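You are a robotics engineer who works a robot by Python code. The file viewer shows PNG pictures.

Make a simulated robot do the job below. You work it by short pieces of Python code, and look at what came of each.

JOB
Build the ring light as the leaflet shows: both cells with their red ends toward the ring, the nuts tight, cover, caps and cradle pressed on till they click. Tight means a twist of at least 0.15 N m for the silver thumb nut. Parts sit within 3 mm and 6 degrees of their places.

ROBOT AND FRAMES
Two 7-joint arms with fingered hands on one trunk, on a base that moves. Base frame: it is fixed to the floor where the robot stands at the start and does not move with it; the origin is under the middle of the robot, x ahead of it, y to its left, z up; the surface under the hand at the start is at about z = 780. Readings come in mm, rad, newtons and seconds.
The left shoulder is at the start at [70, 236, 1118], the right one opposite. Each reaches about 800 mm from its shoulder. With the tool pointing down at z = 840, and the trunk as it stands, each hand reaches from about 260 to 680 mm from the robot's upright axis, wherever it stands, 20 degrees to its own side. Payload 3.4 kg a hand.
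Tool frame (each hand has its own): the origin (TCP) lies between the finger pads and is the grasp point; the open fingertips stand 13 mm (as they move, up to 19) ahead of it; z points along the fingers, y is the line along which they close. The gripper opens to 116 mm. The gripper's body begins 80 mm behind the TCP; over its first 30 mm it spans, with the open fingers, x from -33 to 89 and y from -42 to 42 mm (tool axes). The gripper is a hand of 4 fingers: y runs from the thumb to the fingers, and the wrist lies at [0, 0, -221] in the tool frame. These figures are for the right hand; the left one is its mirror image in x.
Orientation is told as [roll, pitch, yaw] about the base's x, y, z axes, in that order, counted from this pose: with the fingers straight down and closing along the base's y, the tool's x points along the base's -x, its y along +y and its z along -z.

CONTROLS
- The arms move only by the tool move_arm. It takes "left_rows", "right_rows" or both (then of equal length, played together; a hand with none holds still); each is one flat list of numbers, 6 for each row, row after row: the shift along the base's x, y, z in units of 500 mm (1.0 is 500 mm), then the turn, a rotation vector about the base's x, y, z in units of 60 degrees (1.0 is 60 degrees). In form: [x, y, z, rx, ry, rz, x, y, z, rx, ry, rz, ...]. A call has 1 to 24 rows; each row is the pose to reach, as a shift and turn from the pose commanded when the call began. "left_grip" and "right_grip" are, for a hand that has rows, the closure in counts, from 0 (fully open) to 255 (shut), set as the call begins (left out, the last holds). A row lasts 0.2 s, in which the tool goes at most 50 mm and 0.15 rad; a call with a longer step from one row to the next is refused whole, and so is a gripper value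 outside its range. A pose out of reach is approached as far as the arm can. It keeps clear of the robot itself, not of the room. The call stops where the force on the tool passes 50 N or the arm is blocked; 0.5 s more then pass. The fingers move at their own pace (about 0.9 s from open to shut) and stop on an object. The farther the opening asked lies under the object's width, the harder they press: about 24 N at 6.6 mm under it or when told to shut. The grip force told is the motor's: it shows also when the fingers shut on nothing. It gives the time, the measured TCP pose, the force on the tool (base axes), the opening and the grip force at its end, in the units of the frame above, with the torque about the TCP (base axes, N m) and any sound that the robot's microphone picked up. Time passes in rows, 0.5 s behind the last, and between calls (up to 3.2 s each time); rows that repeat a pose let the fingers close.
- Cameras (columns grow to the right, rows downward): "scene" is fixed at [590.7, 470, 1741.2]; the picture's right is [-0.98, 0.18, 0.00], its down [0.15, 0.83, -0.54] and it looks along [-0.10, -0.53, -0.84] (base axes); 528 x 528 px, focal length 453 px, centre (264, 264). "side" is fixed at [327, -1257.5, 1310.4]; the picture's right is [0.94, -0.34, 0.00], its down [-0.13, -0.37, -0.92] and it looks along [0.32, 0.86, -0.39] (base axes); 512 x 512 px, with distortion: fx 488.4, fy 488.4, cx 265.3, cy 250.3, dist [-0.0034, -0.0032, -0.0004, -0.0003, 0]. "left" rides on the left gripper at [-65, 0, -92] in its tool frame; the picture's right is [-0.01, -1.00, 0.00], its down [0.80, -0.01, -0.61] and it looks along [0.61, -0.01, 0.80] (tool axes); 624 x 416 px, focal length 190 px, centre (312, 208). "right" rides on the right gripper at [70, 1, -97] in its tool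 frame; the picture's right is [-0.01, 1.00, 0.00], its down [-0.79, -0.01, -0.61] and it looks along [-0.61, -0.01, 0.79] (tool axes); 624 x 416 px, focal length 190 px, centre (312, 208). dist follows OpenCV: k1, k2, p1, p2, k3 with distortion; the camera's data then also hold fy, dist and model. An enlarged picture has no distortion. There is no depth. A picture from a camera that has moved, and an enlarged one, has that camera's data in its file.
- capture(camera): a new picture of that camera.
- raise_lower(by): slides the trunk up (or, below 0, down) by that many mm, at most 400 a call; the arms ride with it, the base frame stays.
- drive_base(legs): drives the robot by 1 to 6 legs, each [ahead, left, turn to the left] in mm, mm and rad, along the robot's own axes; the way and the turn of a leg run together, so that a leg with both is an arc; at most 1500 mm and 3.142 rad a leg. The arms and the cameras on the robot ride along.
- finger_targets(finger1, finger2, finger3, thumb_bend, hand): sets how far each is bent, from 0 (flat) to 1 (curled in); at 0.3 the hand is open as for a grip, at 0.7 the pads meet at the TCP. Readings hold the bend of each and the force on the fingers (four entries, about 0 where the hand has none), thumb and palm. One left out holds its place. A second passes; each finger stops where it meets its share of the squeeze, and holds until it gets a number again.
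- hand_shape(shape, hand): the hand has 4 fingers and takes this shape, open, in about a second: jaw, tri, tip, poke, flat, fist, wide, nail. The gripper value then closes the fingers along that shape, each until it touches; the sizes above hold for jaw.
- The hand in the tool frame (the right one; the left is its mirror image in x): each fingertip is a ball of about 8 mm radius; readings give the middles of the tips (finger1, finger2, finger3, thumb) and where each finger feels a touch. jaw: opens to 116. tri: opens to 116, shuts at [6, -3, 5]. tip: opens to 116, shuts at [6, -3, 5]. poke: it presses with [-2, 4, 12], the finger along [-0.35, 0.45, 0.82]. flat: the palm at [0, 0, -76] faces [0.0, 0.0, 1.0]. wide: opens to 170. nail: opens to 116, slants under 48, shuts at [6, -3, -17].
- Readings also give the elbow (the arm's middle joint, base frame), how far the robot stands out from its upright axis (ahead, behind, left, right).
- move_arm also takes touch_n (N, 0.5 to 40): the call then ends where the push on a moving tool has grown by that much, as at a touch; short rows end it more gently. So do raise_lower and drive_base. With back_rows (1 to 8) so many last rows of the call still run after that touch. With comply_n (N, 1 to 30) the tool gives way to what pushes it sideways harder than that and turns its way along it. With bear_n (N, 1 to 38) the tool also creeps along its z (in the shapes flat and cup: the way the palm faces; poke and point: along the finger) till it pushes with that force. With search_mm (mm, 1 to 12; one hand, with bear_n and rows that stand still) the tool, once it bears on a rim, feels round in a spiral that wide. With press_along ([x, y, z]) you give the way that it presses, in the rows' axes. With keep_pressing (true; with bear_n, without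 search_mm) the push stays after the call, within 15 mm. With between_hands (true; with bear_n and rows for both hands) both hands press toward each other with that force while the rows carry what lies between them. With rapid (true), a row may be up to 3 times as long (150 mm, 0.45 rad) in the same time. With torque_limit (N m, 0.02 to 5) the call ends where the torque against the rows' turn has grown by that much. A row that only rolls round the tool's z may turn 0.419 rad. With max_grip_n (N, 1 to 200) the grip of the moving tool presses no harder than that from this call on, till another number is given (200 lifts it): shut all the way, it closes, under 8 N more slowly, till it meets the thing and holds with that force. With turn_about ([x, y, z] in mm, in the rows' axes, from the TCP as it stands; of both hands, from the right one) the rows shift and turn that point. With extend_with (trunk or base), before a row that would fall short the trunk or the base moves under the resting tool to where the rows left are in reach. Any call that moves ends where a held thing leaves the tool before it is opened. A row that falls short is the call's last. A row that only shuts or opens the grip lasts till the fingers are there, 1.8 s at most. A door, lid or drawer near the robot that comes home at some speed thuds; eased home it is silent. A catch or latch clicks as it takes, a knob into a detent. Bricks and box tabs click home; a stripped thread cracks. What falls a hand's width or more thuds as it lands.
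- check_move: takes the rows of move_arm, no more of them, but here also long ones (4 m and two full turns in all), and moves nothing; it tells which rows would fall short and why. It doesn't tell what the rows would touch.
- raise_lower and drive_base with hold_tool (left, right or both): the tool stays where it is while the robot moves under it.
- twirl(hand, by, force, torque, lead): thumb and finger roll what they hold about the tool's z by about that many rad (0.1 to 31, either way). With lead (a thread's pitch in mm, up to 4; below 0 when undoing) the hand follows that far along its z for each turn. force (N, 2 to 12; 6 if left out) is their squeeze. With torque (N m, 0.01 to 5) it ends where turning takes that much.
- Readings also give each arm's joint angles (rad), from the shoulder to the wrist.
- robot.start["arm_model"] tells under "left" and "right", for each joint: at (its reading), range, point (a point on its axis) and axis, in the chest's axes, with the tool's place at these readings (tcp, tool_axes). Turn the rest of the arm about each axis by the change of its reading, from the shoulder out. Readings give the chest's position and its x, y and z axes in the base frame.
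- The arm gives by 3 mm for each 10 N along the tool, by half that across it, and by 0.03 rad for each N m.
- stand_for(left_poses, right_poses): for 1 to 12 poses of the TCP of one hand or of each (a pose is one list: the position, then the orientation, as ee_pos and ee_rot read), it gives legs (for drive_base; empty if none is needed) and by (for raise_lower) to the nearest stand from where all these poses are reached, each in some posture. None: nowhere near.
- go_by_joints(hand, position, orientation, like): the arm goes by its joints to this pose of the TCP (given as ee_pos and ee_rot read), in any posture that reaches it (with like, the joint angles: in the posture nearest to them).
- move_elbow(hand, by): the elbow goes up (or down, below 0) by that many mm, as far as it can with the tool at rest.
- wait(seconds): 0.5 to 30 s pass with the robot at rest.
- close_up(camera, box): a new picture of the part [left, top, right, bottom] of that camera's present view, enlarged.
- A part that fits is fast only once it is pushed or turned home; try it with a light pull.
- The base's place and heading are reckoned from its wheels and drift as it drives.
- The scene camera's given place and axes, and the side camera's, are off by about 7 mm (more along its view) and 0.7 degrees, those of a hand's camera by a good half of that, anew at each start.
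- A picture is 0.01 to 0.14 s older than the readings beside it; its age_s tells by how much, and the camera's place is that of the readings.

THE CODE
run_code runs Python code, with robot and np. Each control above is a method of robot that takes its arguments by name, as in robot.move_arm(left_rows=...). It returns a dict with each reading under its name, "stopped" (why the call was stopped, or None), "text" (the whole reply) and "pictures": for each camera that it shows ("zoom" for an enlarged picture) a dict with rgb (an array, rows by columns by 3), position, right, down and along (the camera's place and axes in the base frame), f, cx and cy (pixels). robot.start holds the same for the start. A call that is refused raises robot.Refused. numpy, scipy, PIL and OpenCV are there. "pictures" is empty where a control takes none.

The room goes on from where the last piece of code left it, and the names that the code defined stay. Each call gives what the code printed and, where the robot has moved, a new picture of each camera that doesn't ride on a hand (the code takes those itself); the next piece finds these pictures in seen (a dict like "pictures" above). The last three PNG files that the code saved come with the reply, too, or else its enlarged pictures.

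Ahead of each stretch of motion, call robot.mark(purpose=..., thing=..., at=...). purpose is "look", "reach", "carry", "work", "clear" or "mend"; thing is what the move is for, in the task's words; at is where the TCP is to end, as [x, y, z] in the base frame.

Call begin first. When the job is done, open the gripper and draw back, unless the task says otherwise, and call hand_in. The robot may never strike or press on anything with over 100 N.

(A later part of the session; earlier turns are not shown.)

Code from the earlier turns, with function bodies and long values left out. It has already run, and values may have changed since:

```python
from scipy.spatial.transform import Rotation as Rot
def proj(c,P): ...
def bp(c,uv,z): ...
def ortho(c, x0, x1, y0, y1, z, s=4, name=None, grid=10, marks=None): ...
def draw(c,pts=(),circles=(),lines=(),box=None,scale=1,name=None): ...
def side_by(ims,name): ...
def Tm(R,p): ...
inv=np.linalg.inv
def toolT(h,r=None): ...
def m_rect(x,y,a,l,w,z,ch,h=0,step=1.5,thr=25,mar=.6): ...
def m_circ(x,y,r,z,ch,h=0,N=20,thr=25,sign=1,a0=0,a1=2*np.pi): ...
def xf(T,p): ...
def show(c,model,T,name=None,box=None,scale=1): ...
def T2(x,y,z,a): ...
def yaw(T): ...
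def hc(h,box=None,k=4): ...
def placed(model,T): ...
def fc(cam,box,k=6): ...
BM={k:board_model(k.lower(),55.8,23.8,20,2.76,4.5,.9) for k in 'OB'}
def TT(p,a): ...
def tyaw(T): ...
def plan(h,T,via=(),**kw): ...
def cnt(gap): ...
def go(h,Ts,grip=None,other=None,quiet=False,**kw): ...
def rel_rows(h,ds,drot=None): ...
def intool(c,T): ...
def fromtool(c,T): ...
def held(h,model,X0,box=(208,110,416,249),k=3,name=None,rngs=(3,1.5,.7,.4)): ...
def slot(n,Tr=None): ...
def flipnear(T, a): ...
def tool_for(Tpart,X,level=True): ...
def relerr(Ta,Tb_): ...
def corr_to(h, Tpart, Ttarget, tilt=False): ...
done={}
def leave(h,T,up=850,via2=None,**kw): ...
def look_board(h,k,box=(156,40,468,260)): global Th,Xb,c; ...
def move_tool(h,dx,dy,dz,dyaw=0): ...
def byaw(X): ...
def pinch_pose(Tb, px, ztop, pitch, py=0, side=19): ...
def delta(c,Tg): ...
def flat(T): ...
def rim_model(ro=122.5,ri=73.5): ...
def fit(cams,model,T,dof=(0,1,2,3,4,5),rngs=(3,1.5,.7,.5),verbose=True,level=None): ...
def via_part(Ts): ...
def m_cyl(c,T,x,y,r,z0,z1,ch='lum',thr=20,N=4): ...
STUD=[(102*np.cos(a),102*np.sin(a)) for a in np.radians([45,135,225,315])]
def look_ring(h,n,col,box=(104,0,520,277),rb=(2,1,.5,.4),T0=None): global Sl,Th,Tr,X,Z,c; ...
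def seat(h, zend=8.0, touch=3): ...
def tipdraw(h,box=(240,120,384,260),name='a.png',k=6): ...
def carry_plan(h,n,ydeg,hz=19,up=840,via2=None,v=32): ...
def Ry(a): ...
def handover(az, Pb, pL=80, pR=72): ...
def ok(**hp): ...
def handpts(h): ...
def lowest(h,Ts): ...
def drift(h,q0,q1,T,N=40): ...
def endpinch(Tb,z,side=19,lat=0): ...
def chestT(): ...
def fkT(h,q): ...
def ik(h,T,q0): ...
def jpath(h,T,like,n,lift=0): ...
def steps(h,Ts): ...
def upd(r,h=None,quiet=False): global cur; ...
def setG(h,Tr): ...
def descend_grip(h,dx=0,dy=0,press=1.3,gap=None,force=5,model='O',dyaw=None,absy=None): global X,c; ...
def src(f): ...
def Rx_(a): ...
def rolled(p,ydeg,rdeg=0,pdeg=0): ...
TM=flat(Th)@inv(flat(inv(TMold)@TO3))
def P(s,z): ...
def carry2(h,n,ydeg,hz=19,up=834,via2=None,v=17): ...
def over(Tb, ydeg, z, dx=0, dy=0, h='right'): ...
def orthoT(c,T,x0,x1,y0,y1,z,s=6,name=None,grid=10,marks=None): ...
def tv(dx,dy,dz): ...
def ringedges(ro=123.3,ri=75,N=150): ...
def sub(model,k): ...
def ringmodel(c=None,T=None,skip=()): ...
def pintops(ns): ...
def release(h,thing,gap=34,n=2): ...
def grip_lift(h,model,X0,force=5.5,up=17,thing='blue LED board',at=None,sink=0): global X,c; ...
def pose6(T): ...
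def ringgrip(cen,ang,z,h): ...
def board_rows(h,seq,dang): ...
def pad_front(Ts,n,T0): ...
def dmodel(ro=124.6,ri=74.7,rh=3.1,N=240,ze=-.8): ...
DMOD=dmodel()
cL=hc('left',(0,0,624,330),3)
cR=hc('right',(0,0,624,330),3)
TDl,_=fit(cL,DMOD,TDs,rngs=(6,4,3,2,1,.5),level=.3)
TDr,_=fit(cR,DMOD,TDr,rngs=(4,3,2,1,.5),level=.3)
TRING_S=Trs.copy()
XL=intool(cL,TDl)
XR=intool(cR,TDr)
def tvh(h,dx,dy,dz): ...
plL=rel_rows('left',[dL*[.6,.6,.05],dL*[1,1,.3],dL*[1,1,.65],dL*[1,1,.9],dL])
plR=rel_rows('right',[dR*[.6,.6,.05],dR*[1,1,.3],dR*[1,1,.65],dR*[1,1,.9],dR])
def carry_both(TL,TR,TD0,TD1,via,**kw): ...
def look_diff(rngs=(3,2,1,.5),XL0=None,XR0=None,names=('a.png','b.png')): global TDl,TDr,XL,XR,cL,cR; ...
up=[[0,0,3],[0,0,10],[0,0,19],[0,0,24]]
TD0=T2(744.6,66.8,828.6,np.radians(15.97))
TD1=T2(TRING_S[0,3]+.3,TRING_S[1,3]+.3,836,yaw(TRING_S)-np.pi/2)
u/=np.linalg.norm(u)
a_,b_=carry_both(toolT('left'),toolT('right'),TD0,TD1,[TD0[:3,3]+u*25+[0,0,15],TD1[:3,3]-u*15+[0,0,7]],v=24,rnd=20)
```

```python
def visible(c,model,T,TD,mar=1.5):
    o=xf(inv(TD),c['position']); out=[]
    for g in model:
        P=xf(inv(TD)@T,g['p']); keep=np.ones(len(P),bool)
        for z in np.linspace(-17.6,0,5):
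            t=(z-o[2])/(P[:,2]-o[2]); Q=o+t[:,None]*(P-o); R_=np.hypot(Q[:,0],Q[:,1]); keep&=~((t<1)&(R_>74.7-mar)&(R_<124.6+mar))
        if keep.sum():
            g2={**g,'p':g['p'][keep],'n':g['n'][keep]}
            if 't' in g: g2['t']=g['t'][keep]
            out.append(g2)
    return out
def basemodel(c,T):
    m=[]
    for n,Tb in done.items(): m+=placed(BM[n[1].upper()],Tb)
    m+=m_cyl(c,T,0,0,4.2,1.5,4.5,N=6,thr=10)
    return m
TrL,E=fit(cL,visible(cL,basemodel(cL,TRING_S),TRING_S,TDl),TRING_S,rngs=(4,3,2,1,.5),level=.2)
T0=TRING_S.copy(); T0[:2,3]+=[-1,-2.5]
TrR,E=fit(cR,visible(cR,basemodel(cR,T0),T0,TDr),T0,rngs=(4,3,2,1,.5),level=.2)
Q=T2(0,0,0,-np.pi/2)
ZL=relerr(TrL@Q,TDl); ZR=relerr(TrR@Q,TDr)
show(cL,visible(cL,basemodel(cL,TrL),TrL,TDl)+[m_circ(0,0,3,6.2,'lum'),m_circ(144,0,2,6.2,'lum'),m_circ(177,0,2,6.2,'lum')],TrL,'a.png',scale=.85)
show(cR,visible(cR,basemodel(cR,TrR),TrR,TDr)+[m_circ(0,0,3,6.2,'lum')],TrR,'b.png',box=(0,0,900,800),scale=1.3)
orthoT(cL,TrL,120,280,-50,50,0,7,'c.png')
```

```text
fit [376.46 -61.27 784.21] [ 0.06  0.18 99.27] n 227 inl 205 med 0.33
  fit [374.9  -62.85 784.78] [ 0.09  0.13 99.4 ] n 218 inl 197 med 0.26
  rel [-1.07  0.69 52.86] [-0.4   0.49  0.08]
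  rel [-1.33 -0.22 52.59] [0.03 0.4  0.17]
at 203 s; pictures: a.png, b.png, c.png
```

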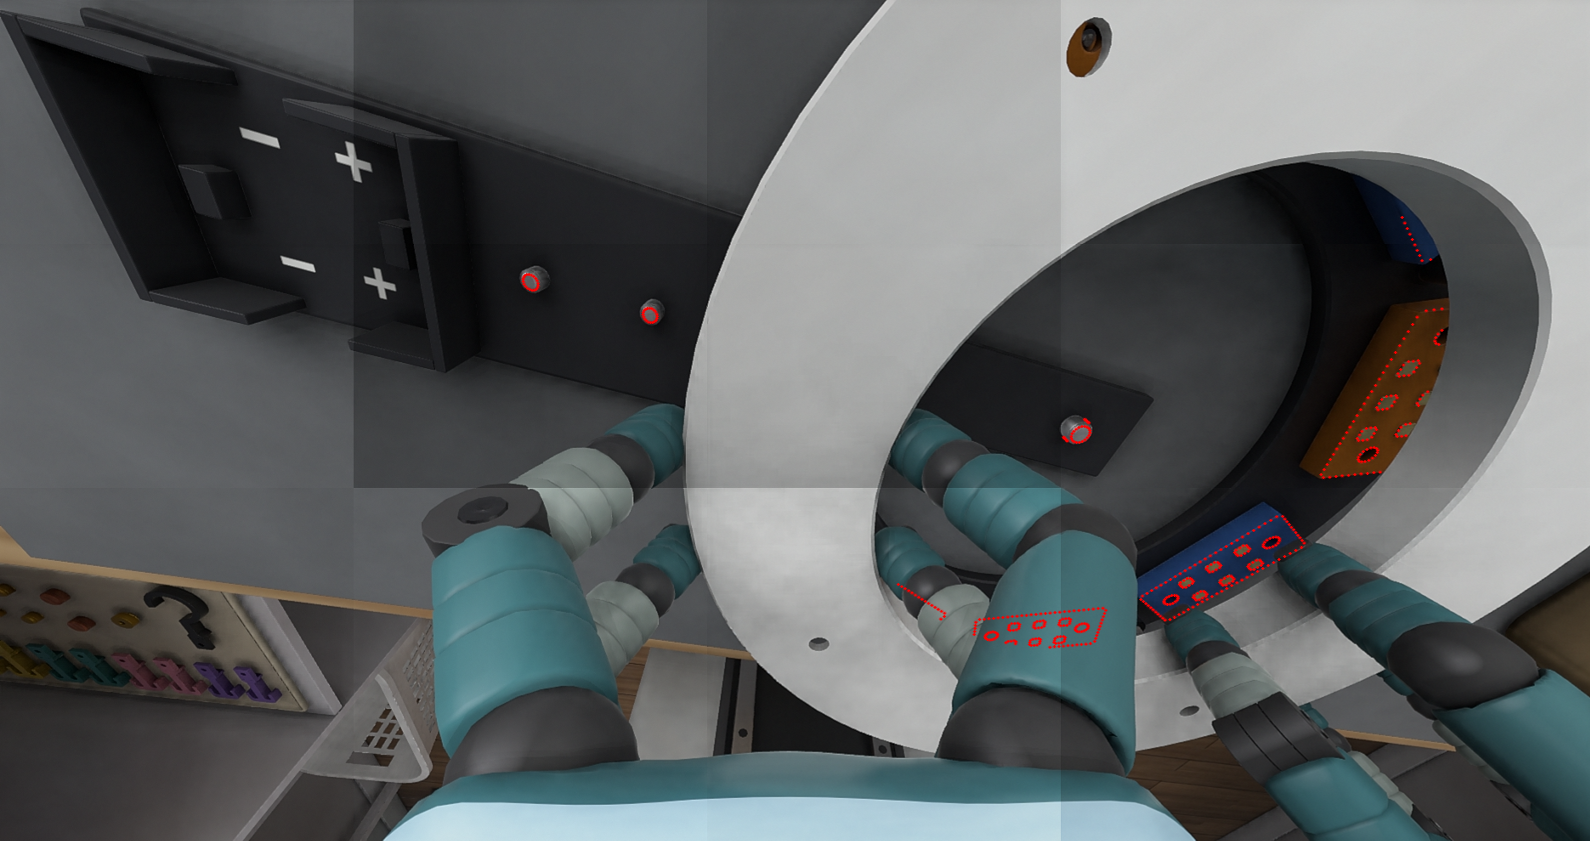

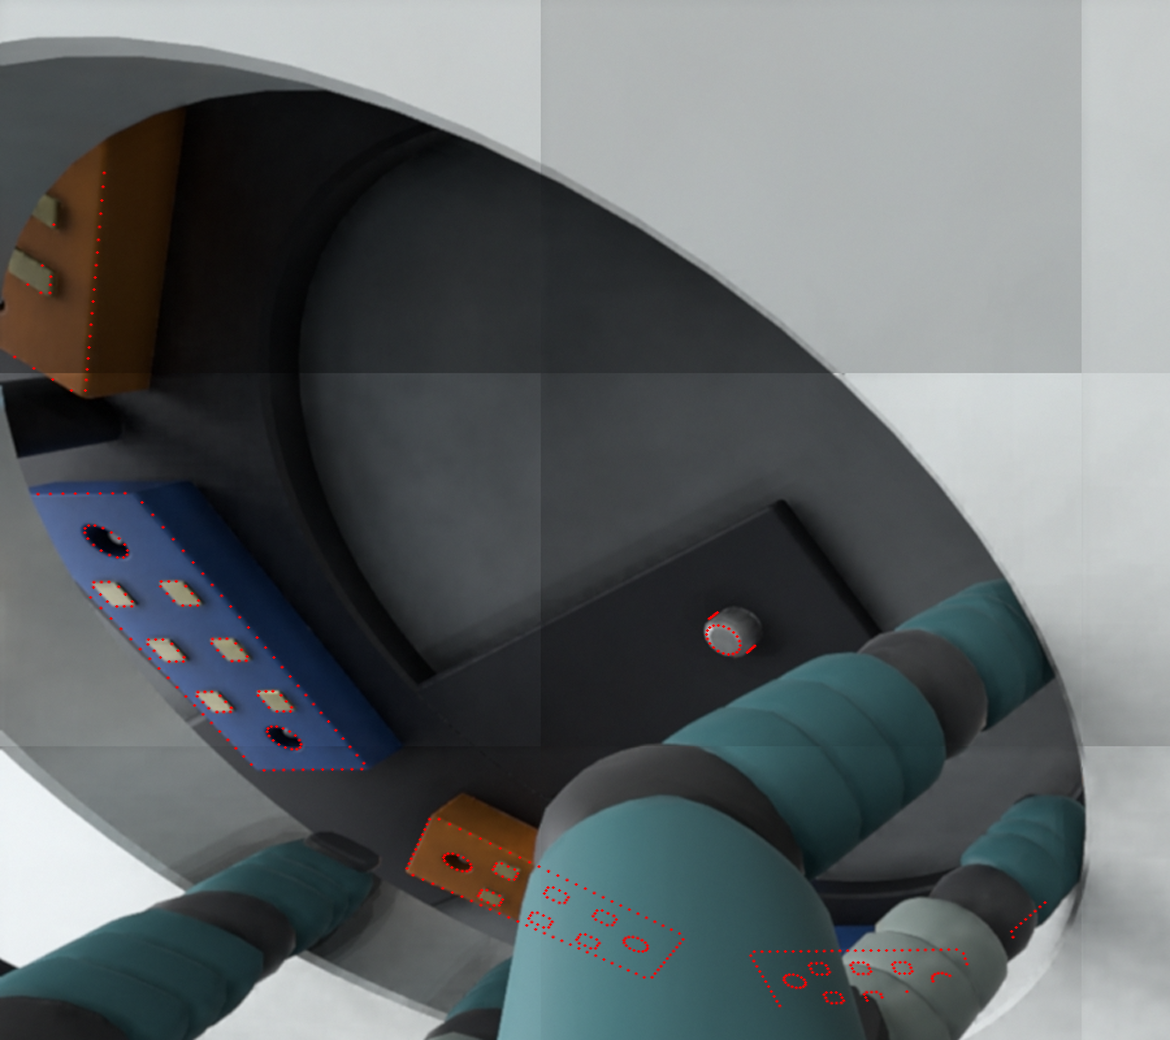

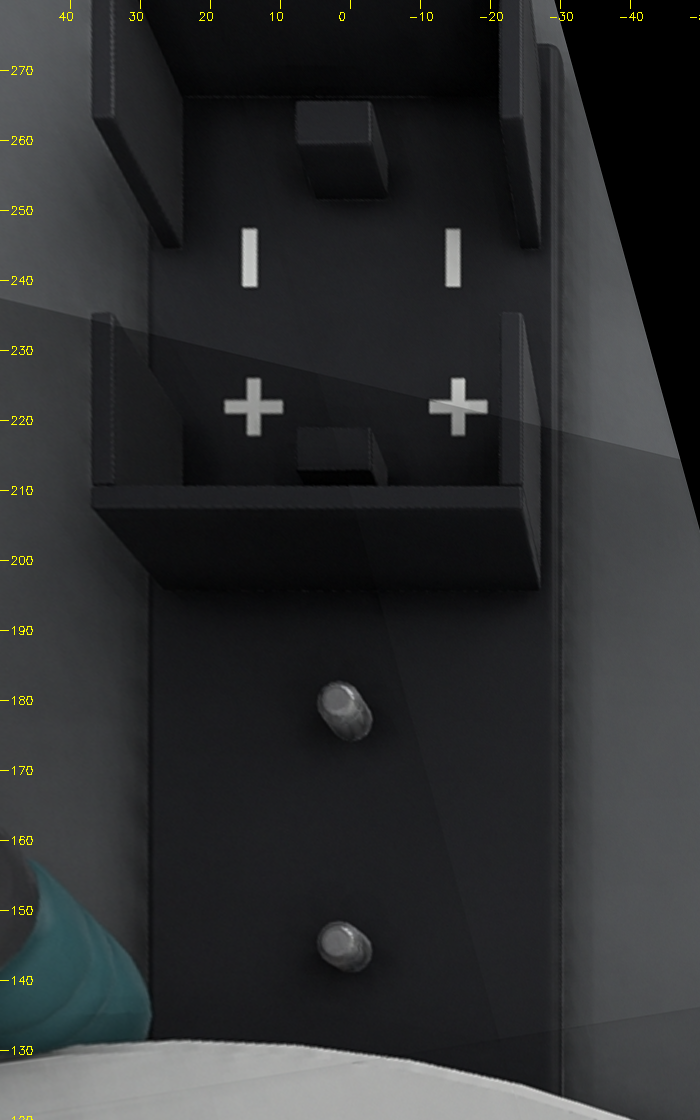

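```python
MARK=[]
for y in(14.6,-14.6):
    MARK+=[m_rect(243.3,y,0,8.3,2.1,0,'lum',step=1)]
    g1=m_rect(222.1,y,0,8.3,2.1,0,'lum',step=.7); g2=m_rect(222.1,y,np.pi/2,8.3,2.1,0,'lum',step=.7)
    for g in(g1,g2):
        k=np.hypot(g['p'][:,0]-222.1,g['p'][:,1]-y)>2.2; MARK.append({**g,'p':g['p'][k],'n':g['n'][k]})
def move_diff(steps_,**kw):
    # steps_: (dx,dy,dz,rx,ry,rz) in the ring's frame Q, about the diffuser's middle
    F=flat(TrL@Q); F[:3,3]=.5*(TDl[:3,3]+TDr[:3,3]); out=[[],[]]
    for s in steps_:
        M=F@Tm(Rot.from_rotvec(np.radians(s[3:])).as_matrix(),s[:3])@inv(F)
        out[0].append(M@toolT('left')); out[1].append(M@toolT('right'))
    return go('left',out[0],other=('right',out[1],None),**kw)
def look_mate():
    global TrL,TrR,ZL,ZR
    look_diff(XL0=XL,XR0=XR,rngs=(2,1,.5))
    mL=visible(cL,basemodel(cL,TrL),TrL,TDl)+MARK+m_cyl(cL,TrL,144,0,3.1,1.5,4,N=6,thr=10)+m_cyl(cL,TrL,177,0,3.1,1.5,4,N=6,thr=10)
    TrL,E=fit(cL,mL,TrL,rngs=(3,2,1,.5),level=.2)
    mR=visible(cR,basemodel(cR,TrR),TrR,TDr); TrR,E=fit(cR,mR,TrR,rngs=(3,2,1,.5),level=.2)
    ZL=relerr(TrL@Q,TDl); ZR=relerr(TrR@Q,TDr)
    st=[m_circ(x,y,2.5,28.5,'lum') for x,y in STUD]
    show(cL,mL+st,TrL,'a.png',scale=.85); show(cR,mR+st,TrR,'b.png',scale=.7)
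robot.mark(purpose='carry',thing='white diffuser ring',at=[338.,28.,802.])
r=move_diff([(.7,-.1,-4,.1,-.2,-.08),(1.2,-.2,-10,.2,-.4,-.15),(1.2,-.2,-16,.2,-.4,-.15),(1.2,-.2,-18.2,.2,-.4,-.15)])
look_mate()
```

```text
t 203.9 stopped: None []
  left [338.4, 27.1, 816.9] [ 0.57 -0.46 23.49] F [0.3, 3.0, -0.2] M [-0.08, -0.06, 0.16] gap 45.7 grip 7.9 ff [7.5, 8.0, 7.8, 0.0, 5.8, 0.0] touch [[-18.0, 26.0, 4.2], [16.5, 25.8, 4.2], [20.1, -26.7, 5.7], [-19.6, -23.6, 4.8]]
  right [357.9, -156.4, 816.4] [ -0.06   0.23 167.59] F [-0.6, -2.7, -0.6] M [-0.03, 0.05, 0.05] gap 46.5 grip 8.2 ff [7.9, 8.3, 6.6, 0.0, 6.7, 0.0] touch [[17.9, 25.3, 5.3], [-18.3, 25.3, 5.1], [-20.2, -25.2, 4.2], [20.2, -25.0, 4.3]]
  err [0.26 0.8  0.87] [-0.31 -0.49  0.07] q [0.675, 0.457, -2.012, 2.075, -2.709, 1.414, 0.559] chest z 1324.0
  tips [[-18.7, 30.9, 5.2], [19.3, 31.5, 4.5], [19.3, -32.6, 4.6], [-18.9, -30.0, 4.1]]
  fit [378.52 -59.   817.68] [-0.27  0.12  9.75] n 184 inl 136 med 0.28
  fit [376.38 -62.6  818.  ] [0.11 0.11 9.87] n 140 inl 123 med 0.31
[ -1.8 -96.7  -3. ] [ -0.47 -97.75  -1.93]
  fit [378.36 -60.13 781.01] [-0.09 -0.38 99.31] n 147 inl 107 med 0.46
Traceback (most recent call last):
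  File "code148", line 26, in <module>
    look_mate()
    ~~~~~~~~~^^
  File "code148", line 20, in look_mate
    mR=visible(cR,basemodel(cR,TrR),TrR,TDr); TrR,E=fit(cR,mR,TrR,rngs=(3,2,1,.5),level=.2)
                                                    ~~~^^^^^^^^^^^^^^^^^^^^^^^^^^^^^^^^^^^^
  File "code53", line 17, in fit
    s=least_squares(res,np.zeros(len(dof)),x_scale=np.array([1,1,1,.02,.02,.02])[dof])
  File "code53", line 12, in res
    x=np.zeros(6); x[dof]=v; T2_=T@dT(x); r=np.concatenate([eres(c,E,T2_) for c,E in zip(cams,Es) if len(E)])
                                            ~~~~~~~~~~~~~~^^^^^^^^^^^^^^^^^^^^^^^^^^^^^^^^^^^^^^^^^^^^^^^^^^^
ValueError: need at least one array to concatenate
at 204 s; pictures: scene, side, a.png, b.png
```

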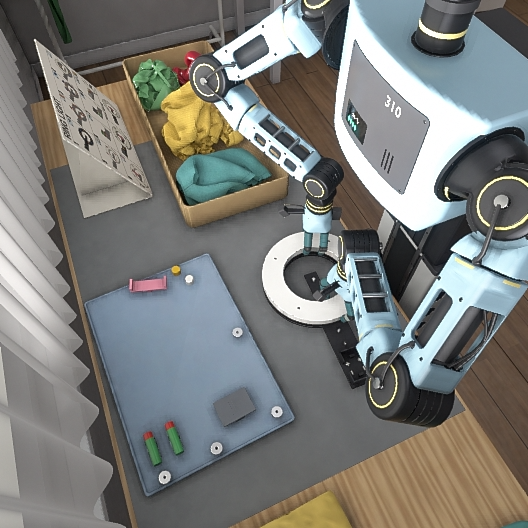

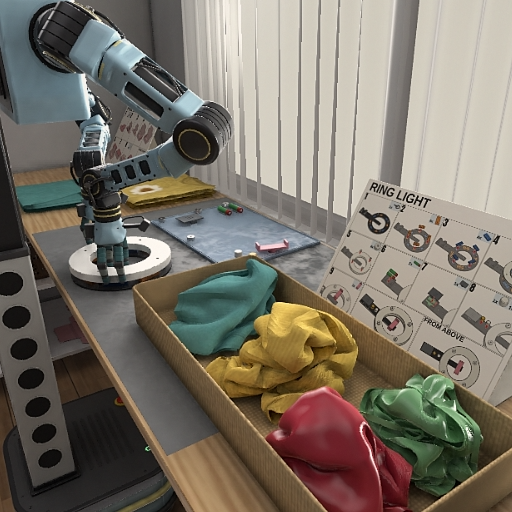

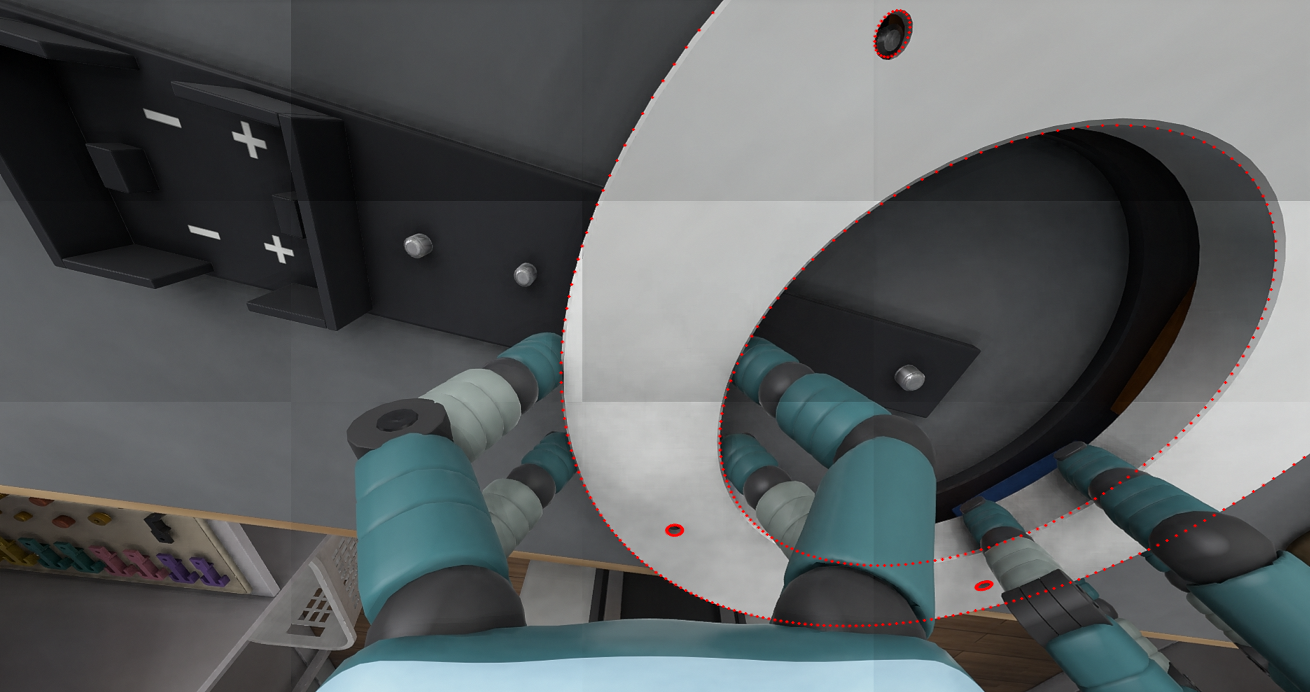

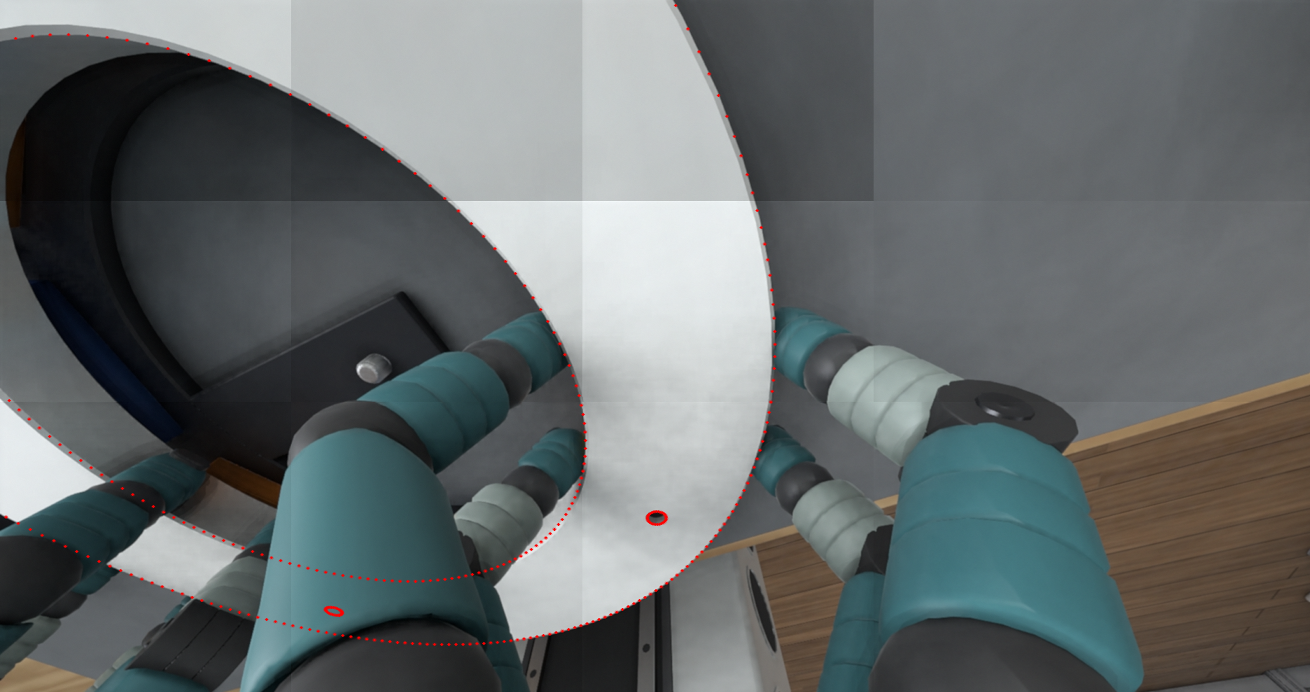

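```python
PINS=[m_circ(0,0,2.75,6.2,'lum',N=24,thr=8),m_circ(144,0,1.9,6.2,'lum',N=24,thr=8),m_circ(177,0,1.9,6.2,'lum',N=24,thr=8)]
def pix(c,uv,z): return bp(c,np.array(uv,float),z)
ch=hc('left',(380,0,484,70),6)
st=[m_circ(x,y,2.5,28.3,'lum') for x,y in STUD]+[m_circ(x,y,1.6,28.9,'lum') for x,y in STUD]
cs=fc('scene',(255,215,365,330),6)
for z in(817.5,818.5):
    TDs=T2(378,-60.5,z,np.radians(9.7)); TDs,_=fit(cs,DMOD,TDs,dof=(0,1,5),rngs=(3,1.5,.7)); relerr(TRING_S@Q,TDs)
T0=T2(377.3,-60,784.4,np.radians(99.3))
mL=MARK+m_cyl(cL,T0,0,0,4.2,1.5,4.5,N=12,thr=10)+m_cyl(cL,T0,144,0,3.1,1.5,4,N=12,thr=10)+m_cyl(cL,T0,177,0,3.1,1.5,4,N=12,thr=10)+PINS
TrL,E=fit(cL,mL,T0,rngs=(3,2,1,.5),level=.05); ZL=relerr(TrL@Q,TDl)
show(cL,mL+st,TrL,'a.png',box=(150,0,1450,650),scale=1.2)
a1=show(ch,placed(st,TrL)+placed(DMOD,TDl),np.eye(4),box=(150,0,450,250),scale=2.2); a2=draw(ch,box=(150,0,450,250),scale=2.2); side_by([a1,a2],'b.png')
show(cs,placed(DMOD,TDs)+placed(st,TRING_S),np.eye(4),'c.png',scale=1.6)
```

```text
fit [377.5  -60.62 817.5 ] [ 0.    0.   10.02] n 171 inl 113 med 0.73
  rel [ 0.62  0.34 32.6 ] [0.   0.   0.49]
  fit [377.58 -60.02 818.5 ] [ 0.    0.   10.01] n 169 inl 122 med 0.66
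  rel [ 0.8   0.92 33.6 ] [0.   0.   0.47]
  fit [378.55 -60.2  782.71] [-0.01  0.01 99.35] n 242 inl 153 med 0.55
  rel [ 0.17  1.19 34.97] [-0.26  0.13  0.4 ]
at 204 s; pictures: a.png, b.png, c.png
```

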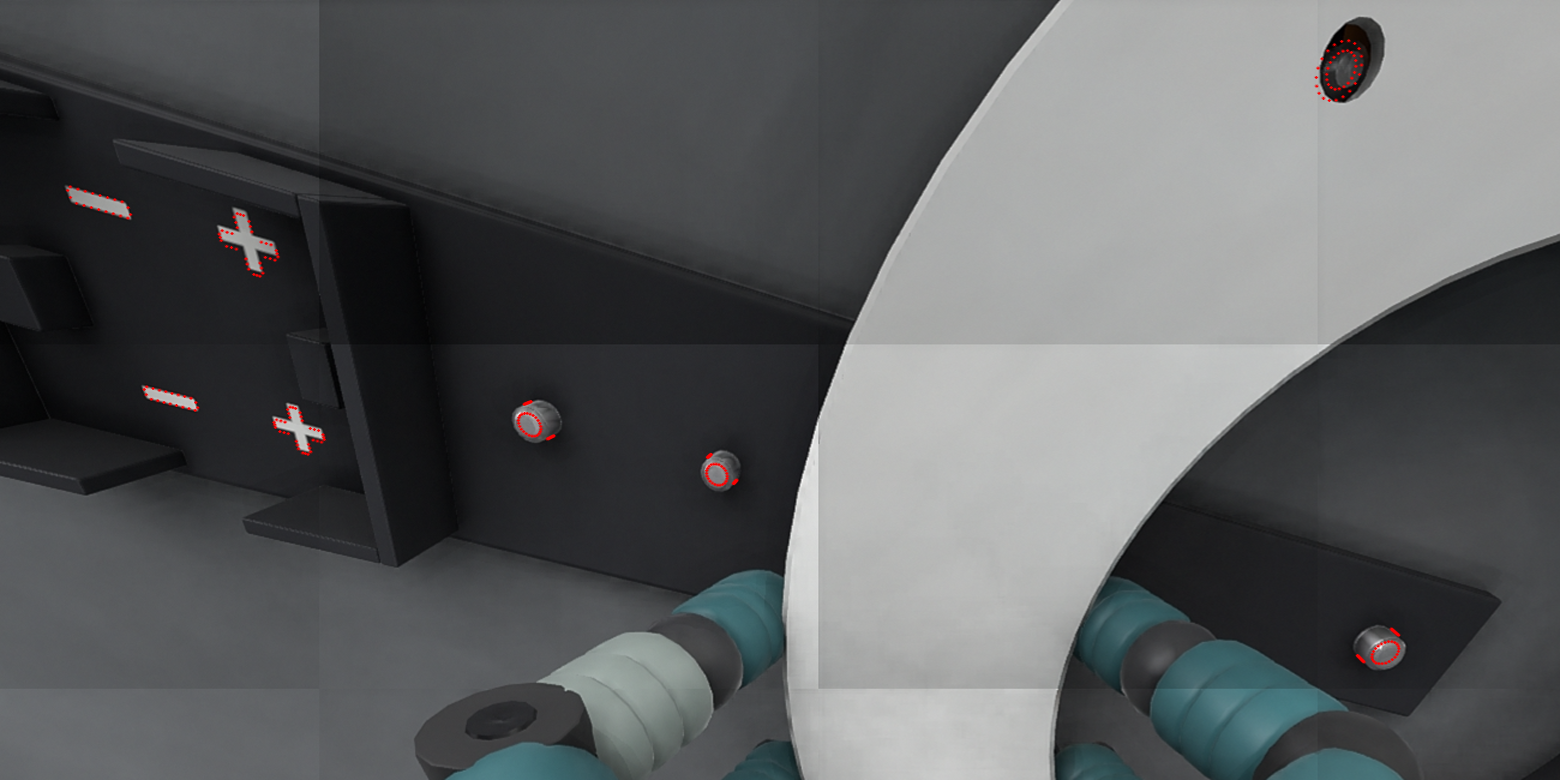

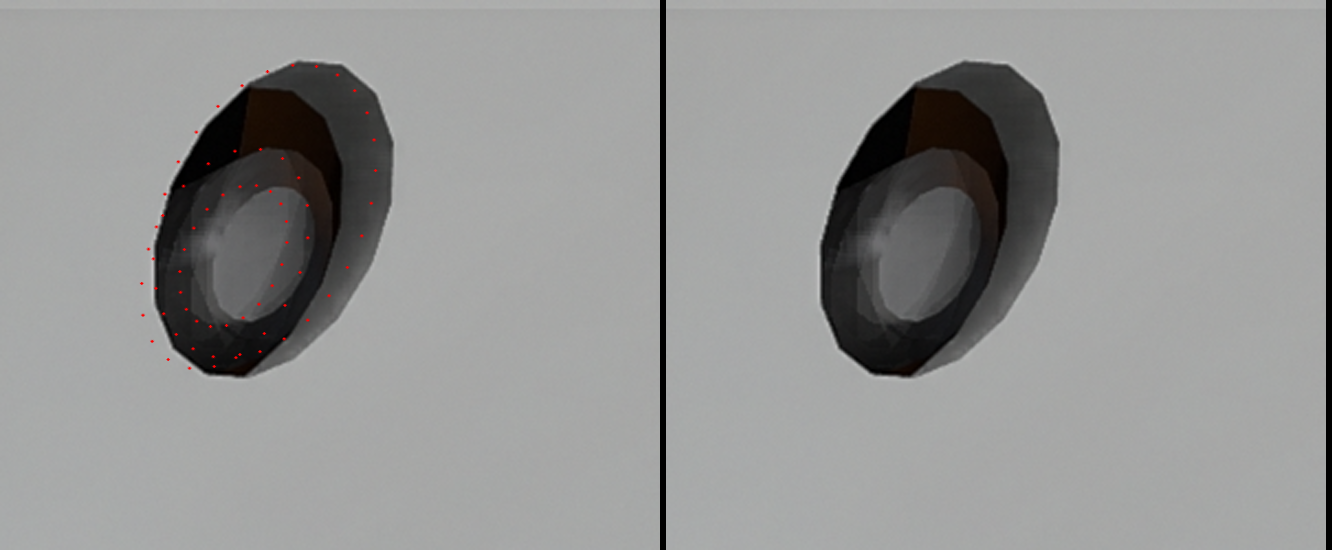

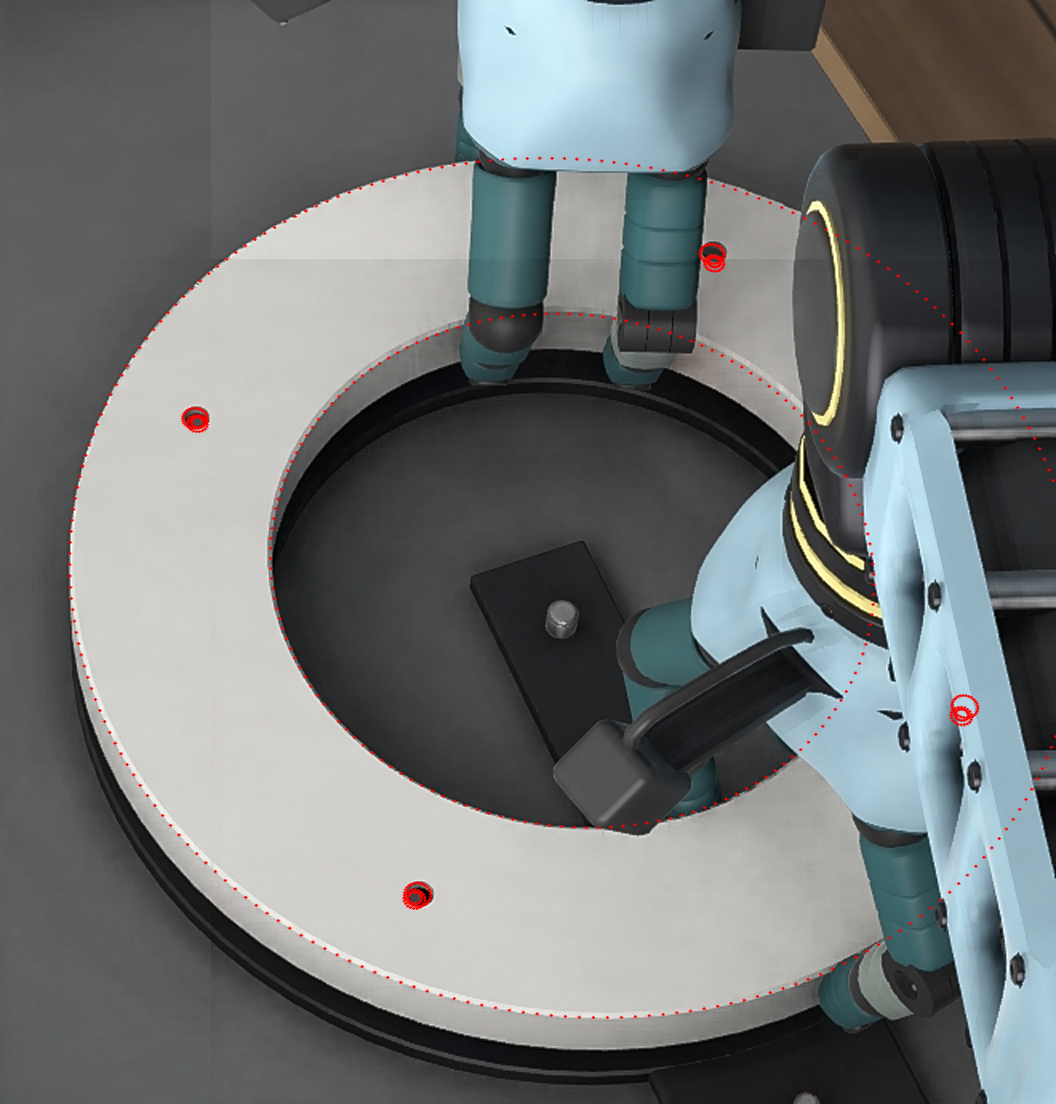

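```python
r=move_diff([(-.35,-.9,-.3,.1,0,-.42)]*2)
def look_mate2(zs=817.5):
    global TrL,ZL,TDs,cs,ch
    look_diff(XL0=XL,XR0=XR,rngs=(2,1,.5))
    ch=hc('left',(380,0,484,70),6); cs=fc('scene',(255,215,365,330),6)
    zs=.5*(TDl[2,3]+TDr[2,3])
    TDs=T2(377.2,-61,zs,np.radians(9.6)); TDs,_=fit(cs,DMOD,TDs,dof=(0,1,5),rngs=(3,1.5,.7)); relerr(TRING_S@Q,TDs)
    mL=MARK+m_cyl(cL,TrL,0,0,4.2,1.5,4.5,N=12,thr=10)+m_cyl(cL,TrL,144,0,3.1,1.5,4,N=12,thr=10)+m_cyl(cL,TrL,177,0,3.1,1.5,4,N=12,thr=10)+PINS
    TrL,E=fit(cL,mL,TrL,rngs=(3,2,1,.5),level=.05); ZL=relerr(TrL@Q,TDl)
    draw(ch,box=(150,0,450,250),scale=2.2,name='a.png')
    ims=[]
    for x,y in STUD:
        u,v=proj(cs,xf(TRING_S,np.array([x,y,30.]))); ims.append(draw(cs,box=(u-18,v-18,u+18,v+18),scale=8))
    side_by(ims,'b.png')
look_mate2()
```

```text
t 204.4 stopped: None []
  left [337.3, 27.8, 817.6] [ 0.57 -0.46 23.49] F [0.7, 1.0, -1.4] M [0.03, 0.04, 0.12] gap 45.7 grip 7.6 ff [7.0, 7.6, 8.1, 0.0, 6.4, 0.0] touch [[-17.9, 25.4, 4.1], [17.1, 25.9, 4.0], [20.1, -26.9, 4.9], [-19.9, -23.8, 3.9]]
  right [357.4, -157.3, 814.6] [ -0.06   0.11 167.25] F [-1.2, -1.5, -0.3] M [0.05, 0.02, 0.09] gap 46.5 grip 7.6 ff [7.4, 7.9, 6.8, 0.0, 7.6, 0.0] touch [[18.3, 26.1, 5.1], [-18.2, 26.1, 5.2], [-20.4, -25.6, 5.3], [19.5, -26.4, 4.1]]
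  err [ 1.55 -1.36 -0.84] [ 0.1   0.02 -0.42] q [0.675, 0.456, -2.012, 2.075, -2.707, 1.415, 0.559] chest z 1324.0
  tips [[-18.7, 30.9, 5.2], [19.3, 31.5, 4.5], [19.3, -32.6, 4.6], [-18.9, -30.0, 4.1]]
  fit [377.48 -59.73 817.61] [0.23 0.16 9.55] n 184 inl 132 med 0.29
  fit [376.36 -64.04 818.4 ] [0.5  0.24 9.65] n 138 inl 120 med 0.33
[ -1.6  -96.87  -2.1 ] [ -0.84 -97.75  -2.69]
  fit [377.29 -60.43 818.01] [0.   0.   9.84] n 169 inl 143 med 0.39
  rel [ 0.44  0.56 33.11] [0.  0.  0.3]
  fit [377.7  -60.05 783.23] [-0.01 -0.02 99.34] n 238 inl 150 med 0.54
  rel [-0.17  0.36 34.38] [0.21 0.17 0.21]
at 204 s; pictures: scene, side, a.png, b.png
```

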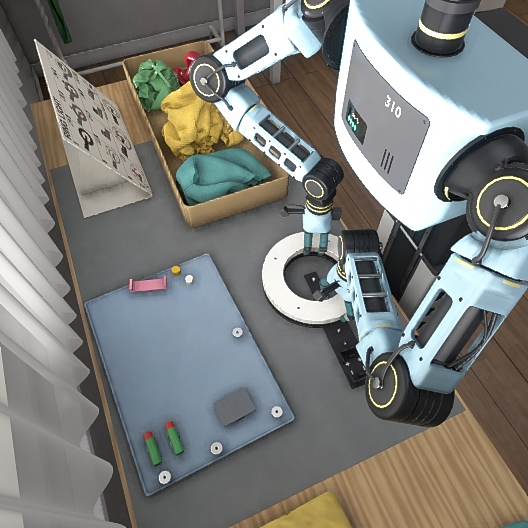

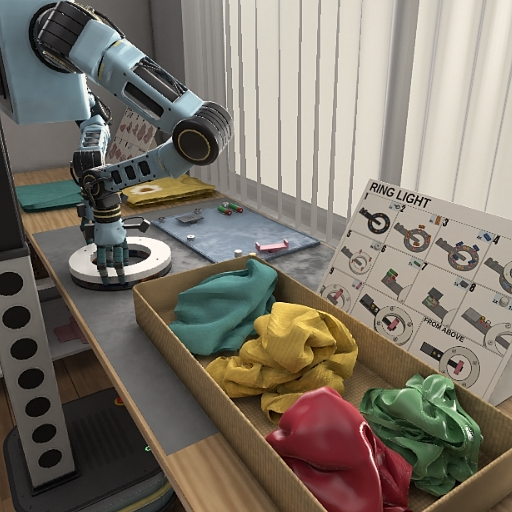

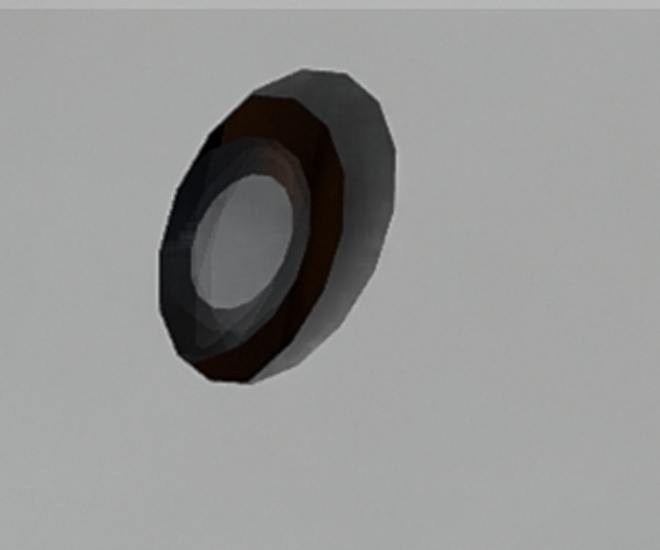

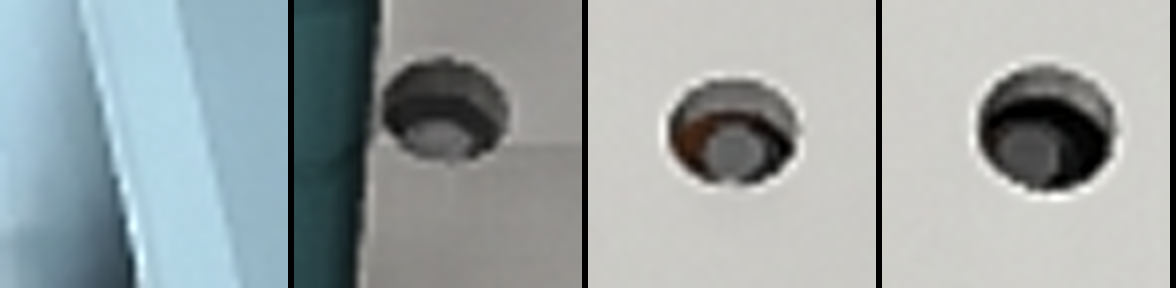

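```python
cc=(-.1,-.4)
r=move_diff([(*cc,z,-.2,-.1,-.2) for z in(-1,-3.5,-7,-11,-14,-16.5)],touch_n=6)
look_mate2()
```

```text
t 206.1 stopped: None []
  left [339.6, 26.5, 801.0] [ 0.34 -0.69 22.86] F [1.2, 1.0, 4.7] M [-0.01, 0.0, 0.11] gap 45.7 grip 8.0 ff [7.1, 7.7, 8.5, 0.0, 6.8, 0.1] touch [[-17.9, 25.5, 5.0], [16.5, 25.6, 3.6], [20.1, -27.1, 5.0], [-19.9, -23.7, 4.2]]
  right [357.5, -157.2, 799.8] [ -0.17   0.57 166.79] F [0.6, 1.5, 0.8] M [-0.02, 0.0, 0.05] gap 44.5 grip 8.3 ff [6.4, 6.4, 6.5, 0.0, 7.2, 0.0] touch [[18.5, 25.7, 4.1], [-18.6, 26.0, 5.8], [-19.0, -25.5, 4.3], [18.4, -26.3, 3.9]]
  err [-2.02  1.02 -0.27] [-0.06  0.17  0.43] q [0.66, 0.443, -2.021, 2.014, -2.724, 1.37, 0.543] chest z 1324.2
  tips [[-18.7, 30.9, 5.2], [19.3, 31.5, 4.5], [19.3, -32.6, 4.6], [-18.9, -30.0, 4.1]]
  fit [376.46 -61.52 802.32] [-0.27  0.07  9.17] n 184 inl 140 med 0.26
  fit [376.17 -65.13 802.53] [0.19 0.08 9.2 ] n 141 inl 121 med 0.35
[ -1.53 -96.81  -2.93] [ -0.66 -98.19  -2.41]
  fit [378.04 -61.47 802.43] [0.   0.   9.27] n 168 inl 128 med 0.53
  rel [ 1.01 -0.58 17.53] [ 0.    0.   -0.26]
  fit [376.02 -61.23 783.32] [-0.01  0.03 99.32] n 226 inl 139 med 0.63
  rel [ 0.4  -0.36 19.  ] [-0.25  0.09 -0.16]
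at 206 s; pictures: scene, side, a.png, b.png
```

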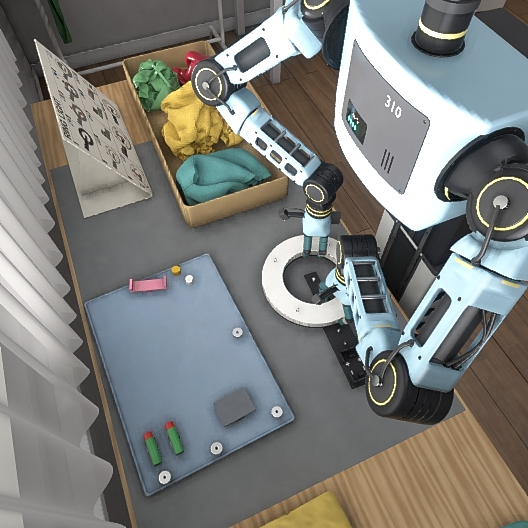

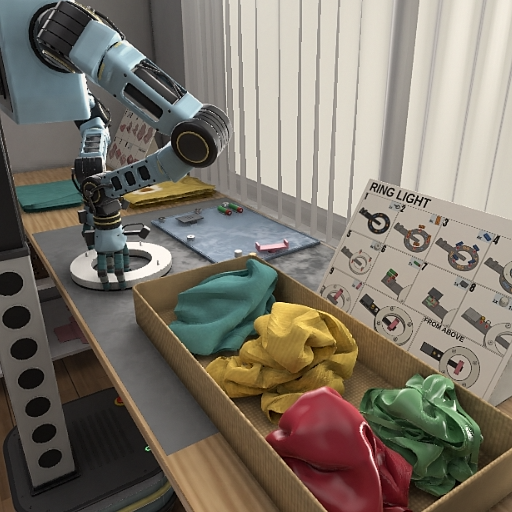

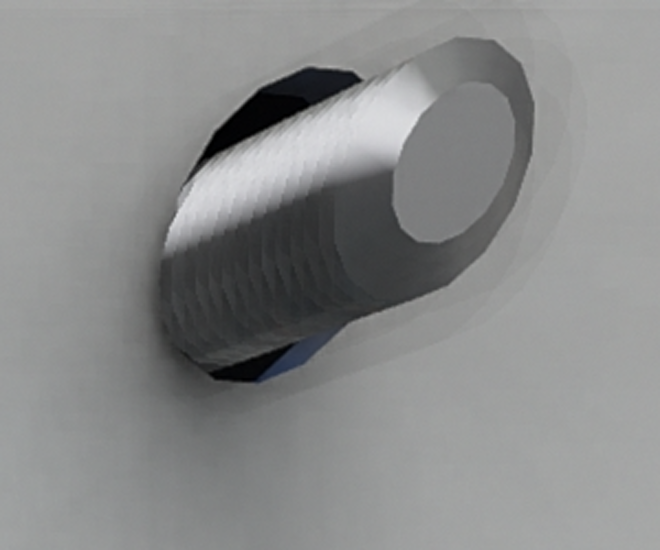

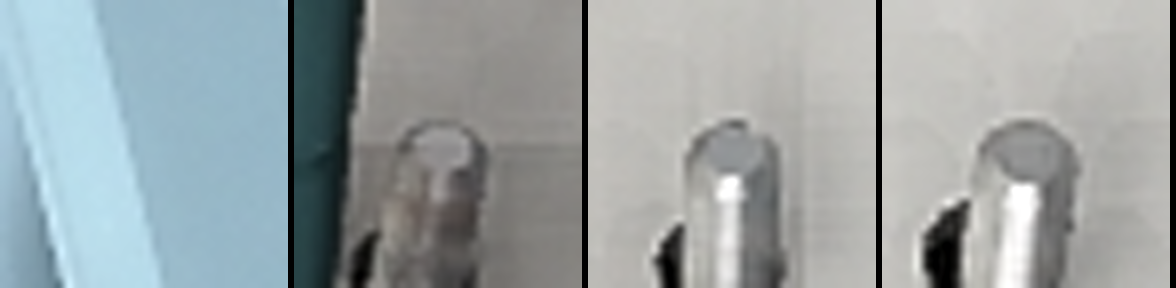

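```python
h='right'
cs=fc('scene',(150,315,300,490),6)
NM=[m_circ(0,0,10.9,0,'lum',h='far',N=48),m_circ(0,0,2.9,0,'lum',h='far',N=24,sign=-1,thr=12)]
NUT={}
for k,p in dict(N1=(538.6,233.3),N2=(581,41),N3=(671,273),N4=(776,301)).items():
    T0=T2(*xf(TM,np.array([*p,800.])),0); NUT[k],_=fit(cs,NM,T0,dof=(0,1),rngs=(5,3,1.5,.7))
ortho(cs,490,820,10,350,800,3,'a.png',20,marks=[T[:3,3] for T in NUT.values()])
PX={'right':19.,'left':-19.}
def nutpose(h,p,ydeg,z):
    T=TT([p[0],p[1],z],np.radians(ydeg)); T[:3,3]-=T[:3,:3]@[PX[h],0,0]; return T
Tg=nutpose(h,NUT['N2'][:3,3],195,824)
p0=toolT(h)[:3,3]
pl=plan(h,Tg,via=[[p0[0],p0[1],852],[Tg[0,3]-20,Tg[1,3]-15,848]],rnd=22,rwin=(.2,.9),v=38)
print(len(pl),ok(right=pl)); print([np.round(T[:3,3]).tolist() for T in pl])
```

```text
fit [528.91 236.26 800.  ] [0. 0. 0.] n 37 inl 27 med 0.74
  fit [580.88  47.64 800.  ] [0. 0. 0.] n 37 inl 24 med 0.45
  fit [659.05 282.8  800.  ] [0. 0. 0.] n 37 inl 27 med 0.46
  fit [762.29 316.16 800.  ] [0. 0. 0.] n 37 inl 19 med 0.91
11 ok
[[358.0, -157.0, 812.0], [358.0, -157.0, 837.0], [380.0, -135.0, 852.0], [406.0, -108.0, 851.0], [433.0, -82.0, 850.0], [459.0, -55.0, 850.0], [486.0, -29.0, 849.0], [513.0, -2.0, 849.0], [539.0, 24.0, 846.0], [555.0, 37.0, 833.0], [563.0, 43.0, 824.0]]
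at 206 s; pictures: scene, side, a.png
```

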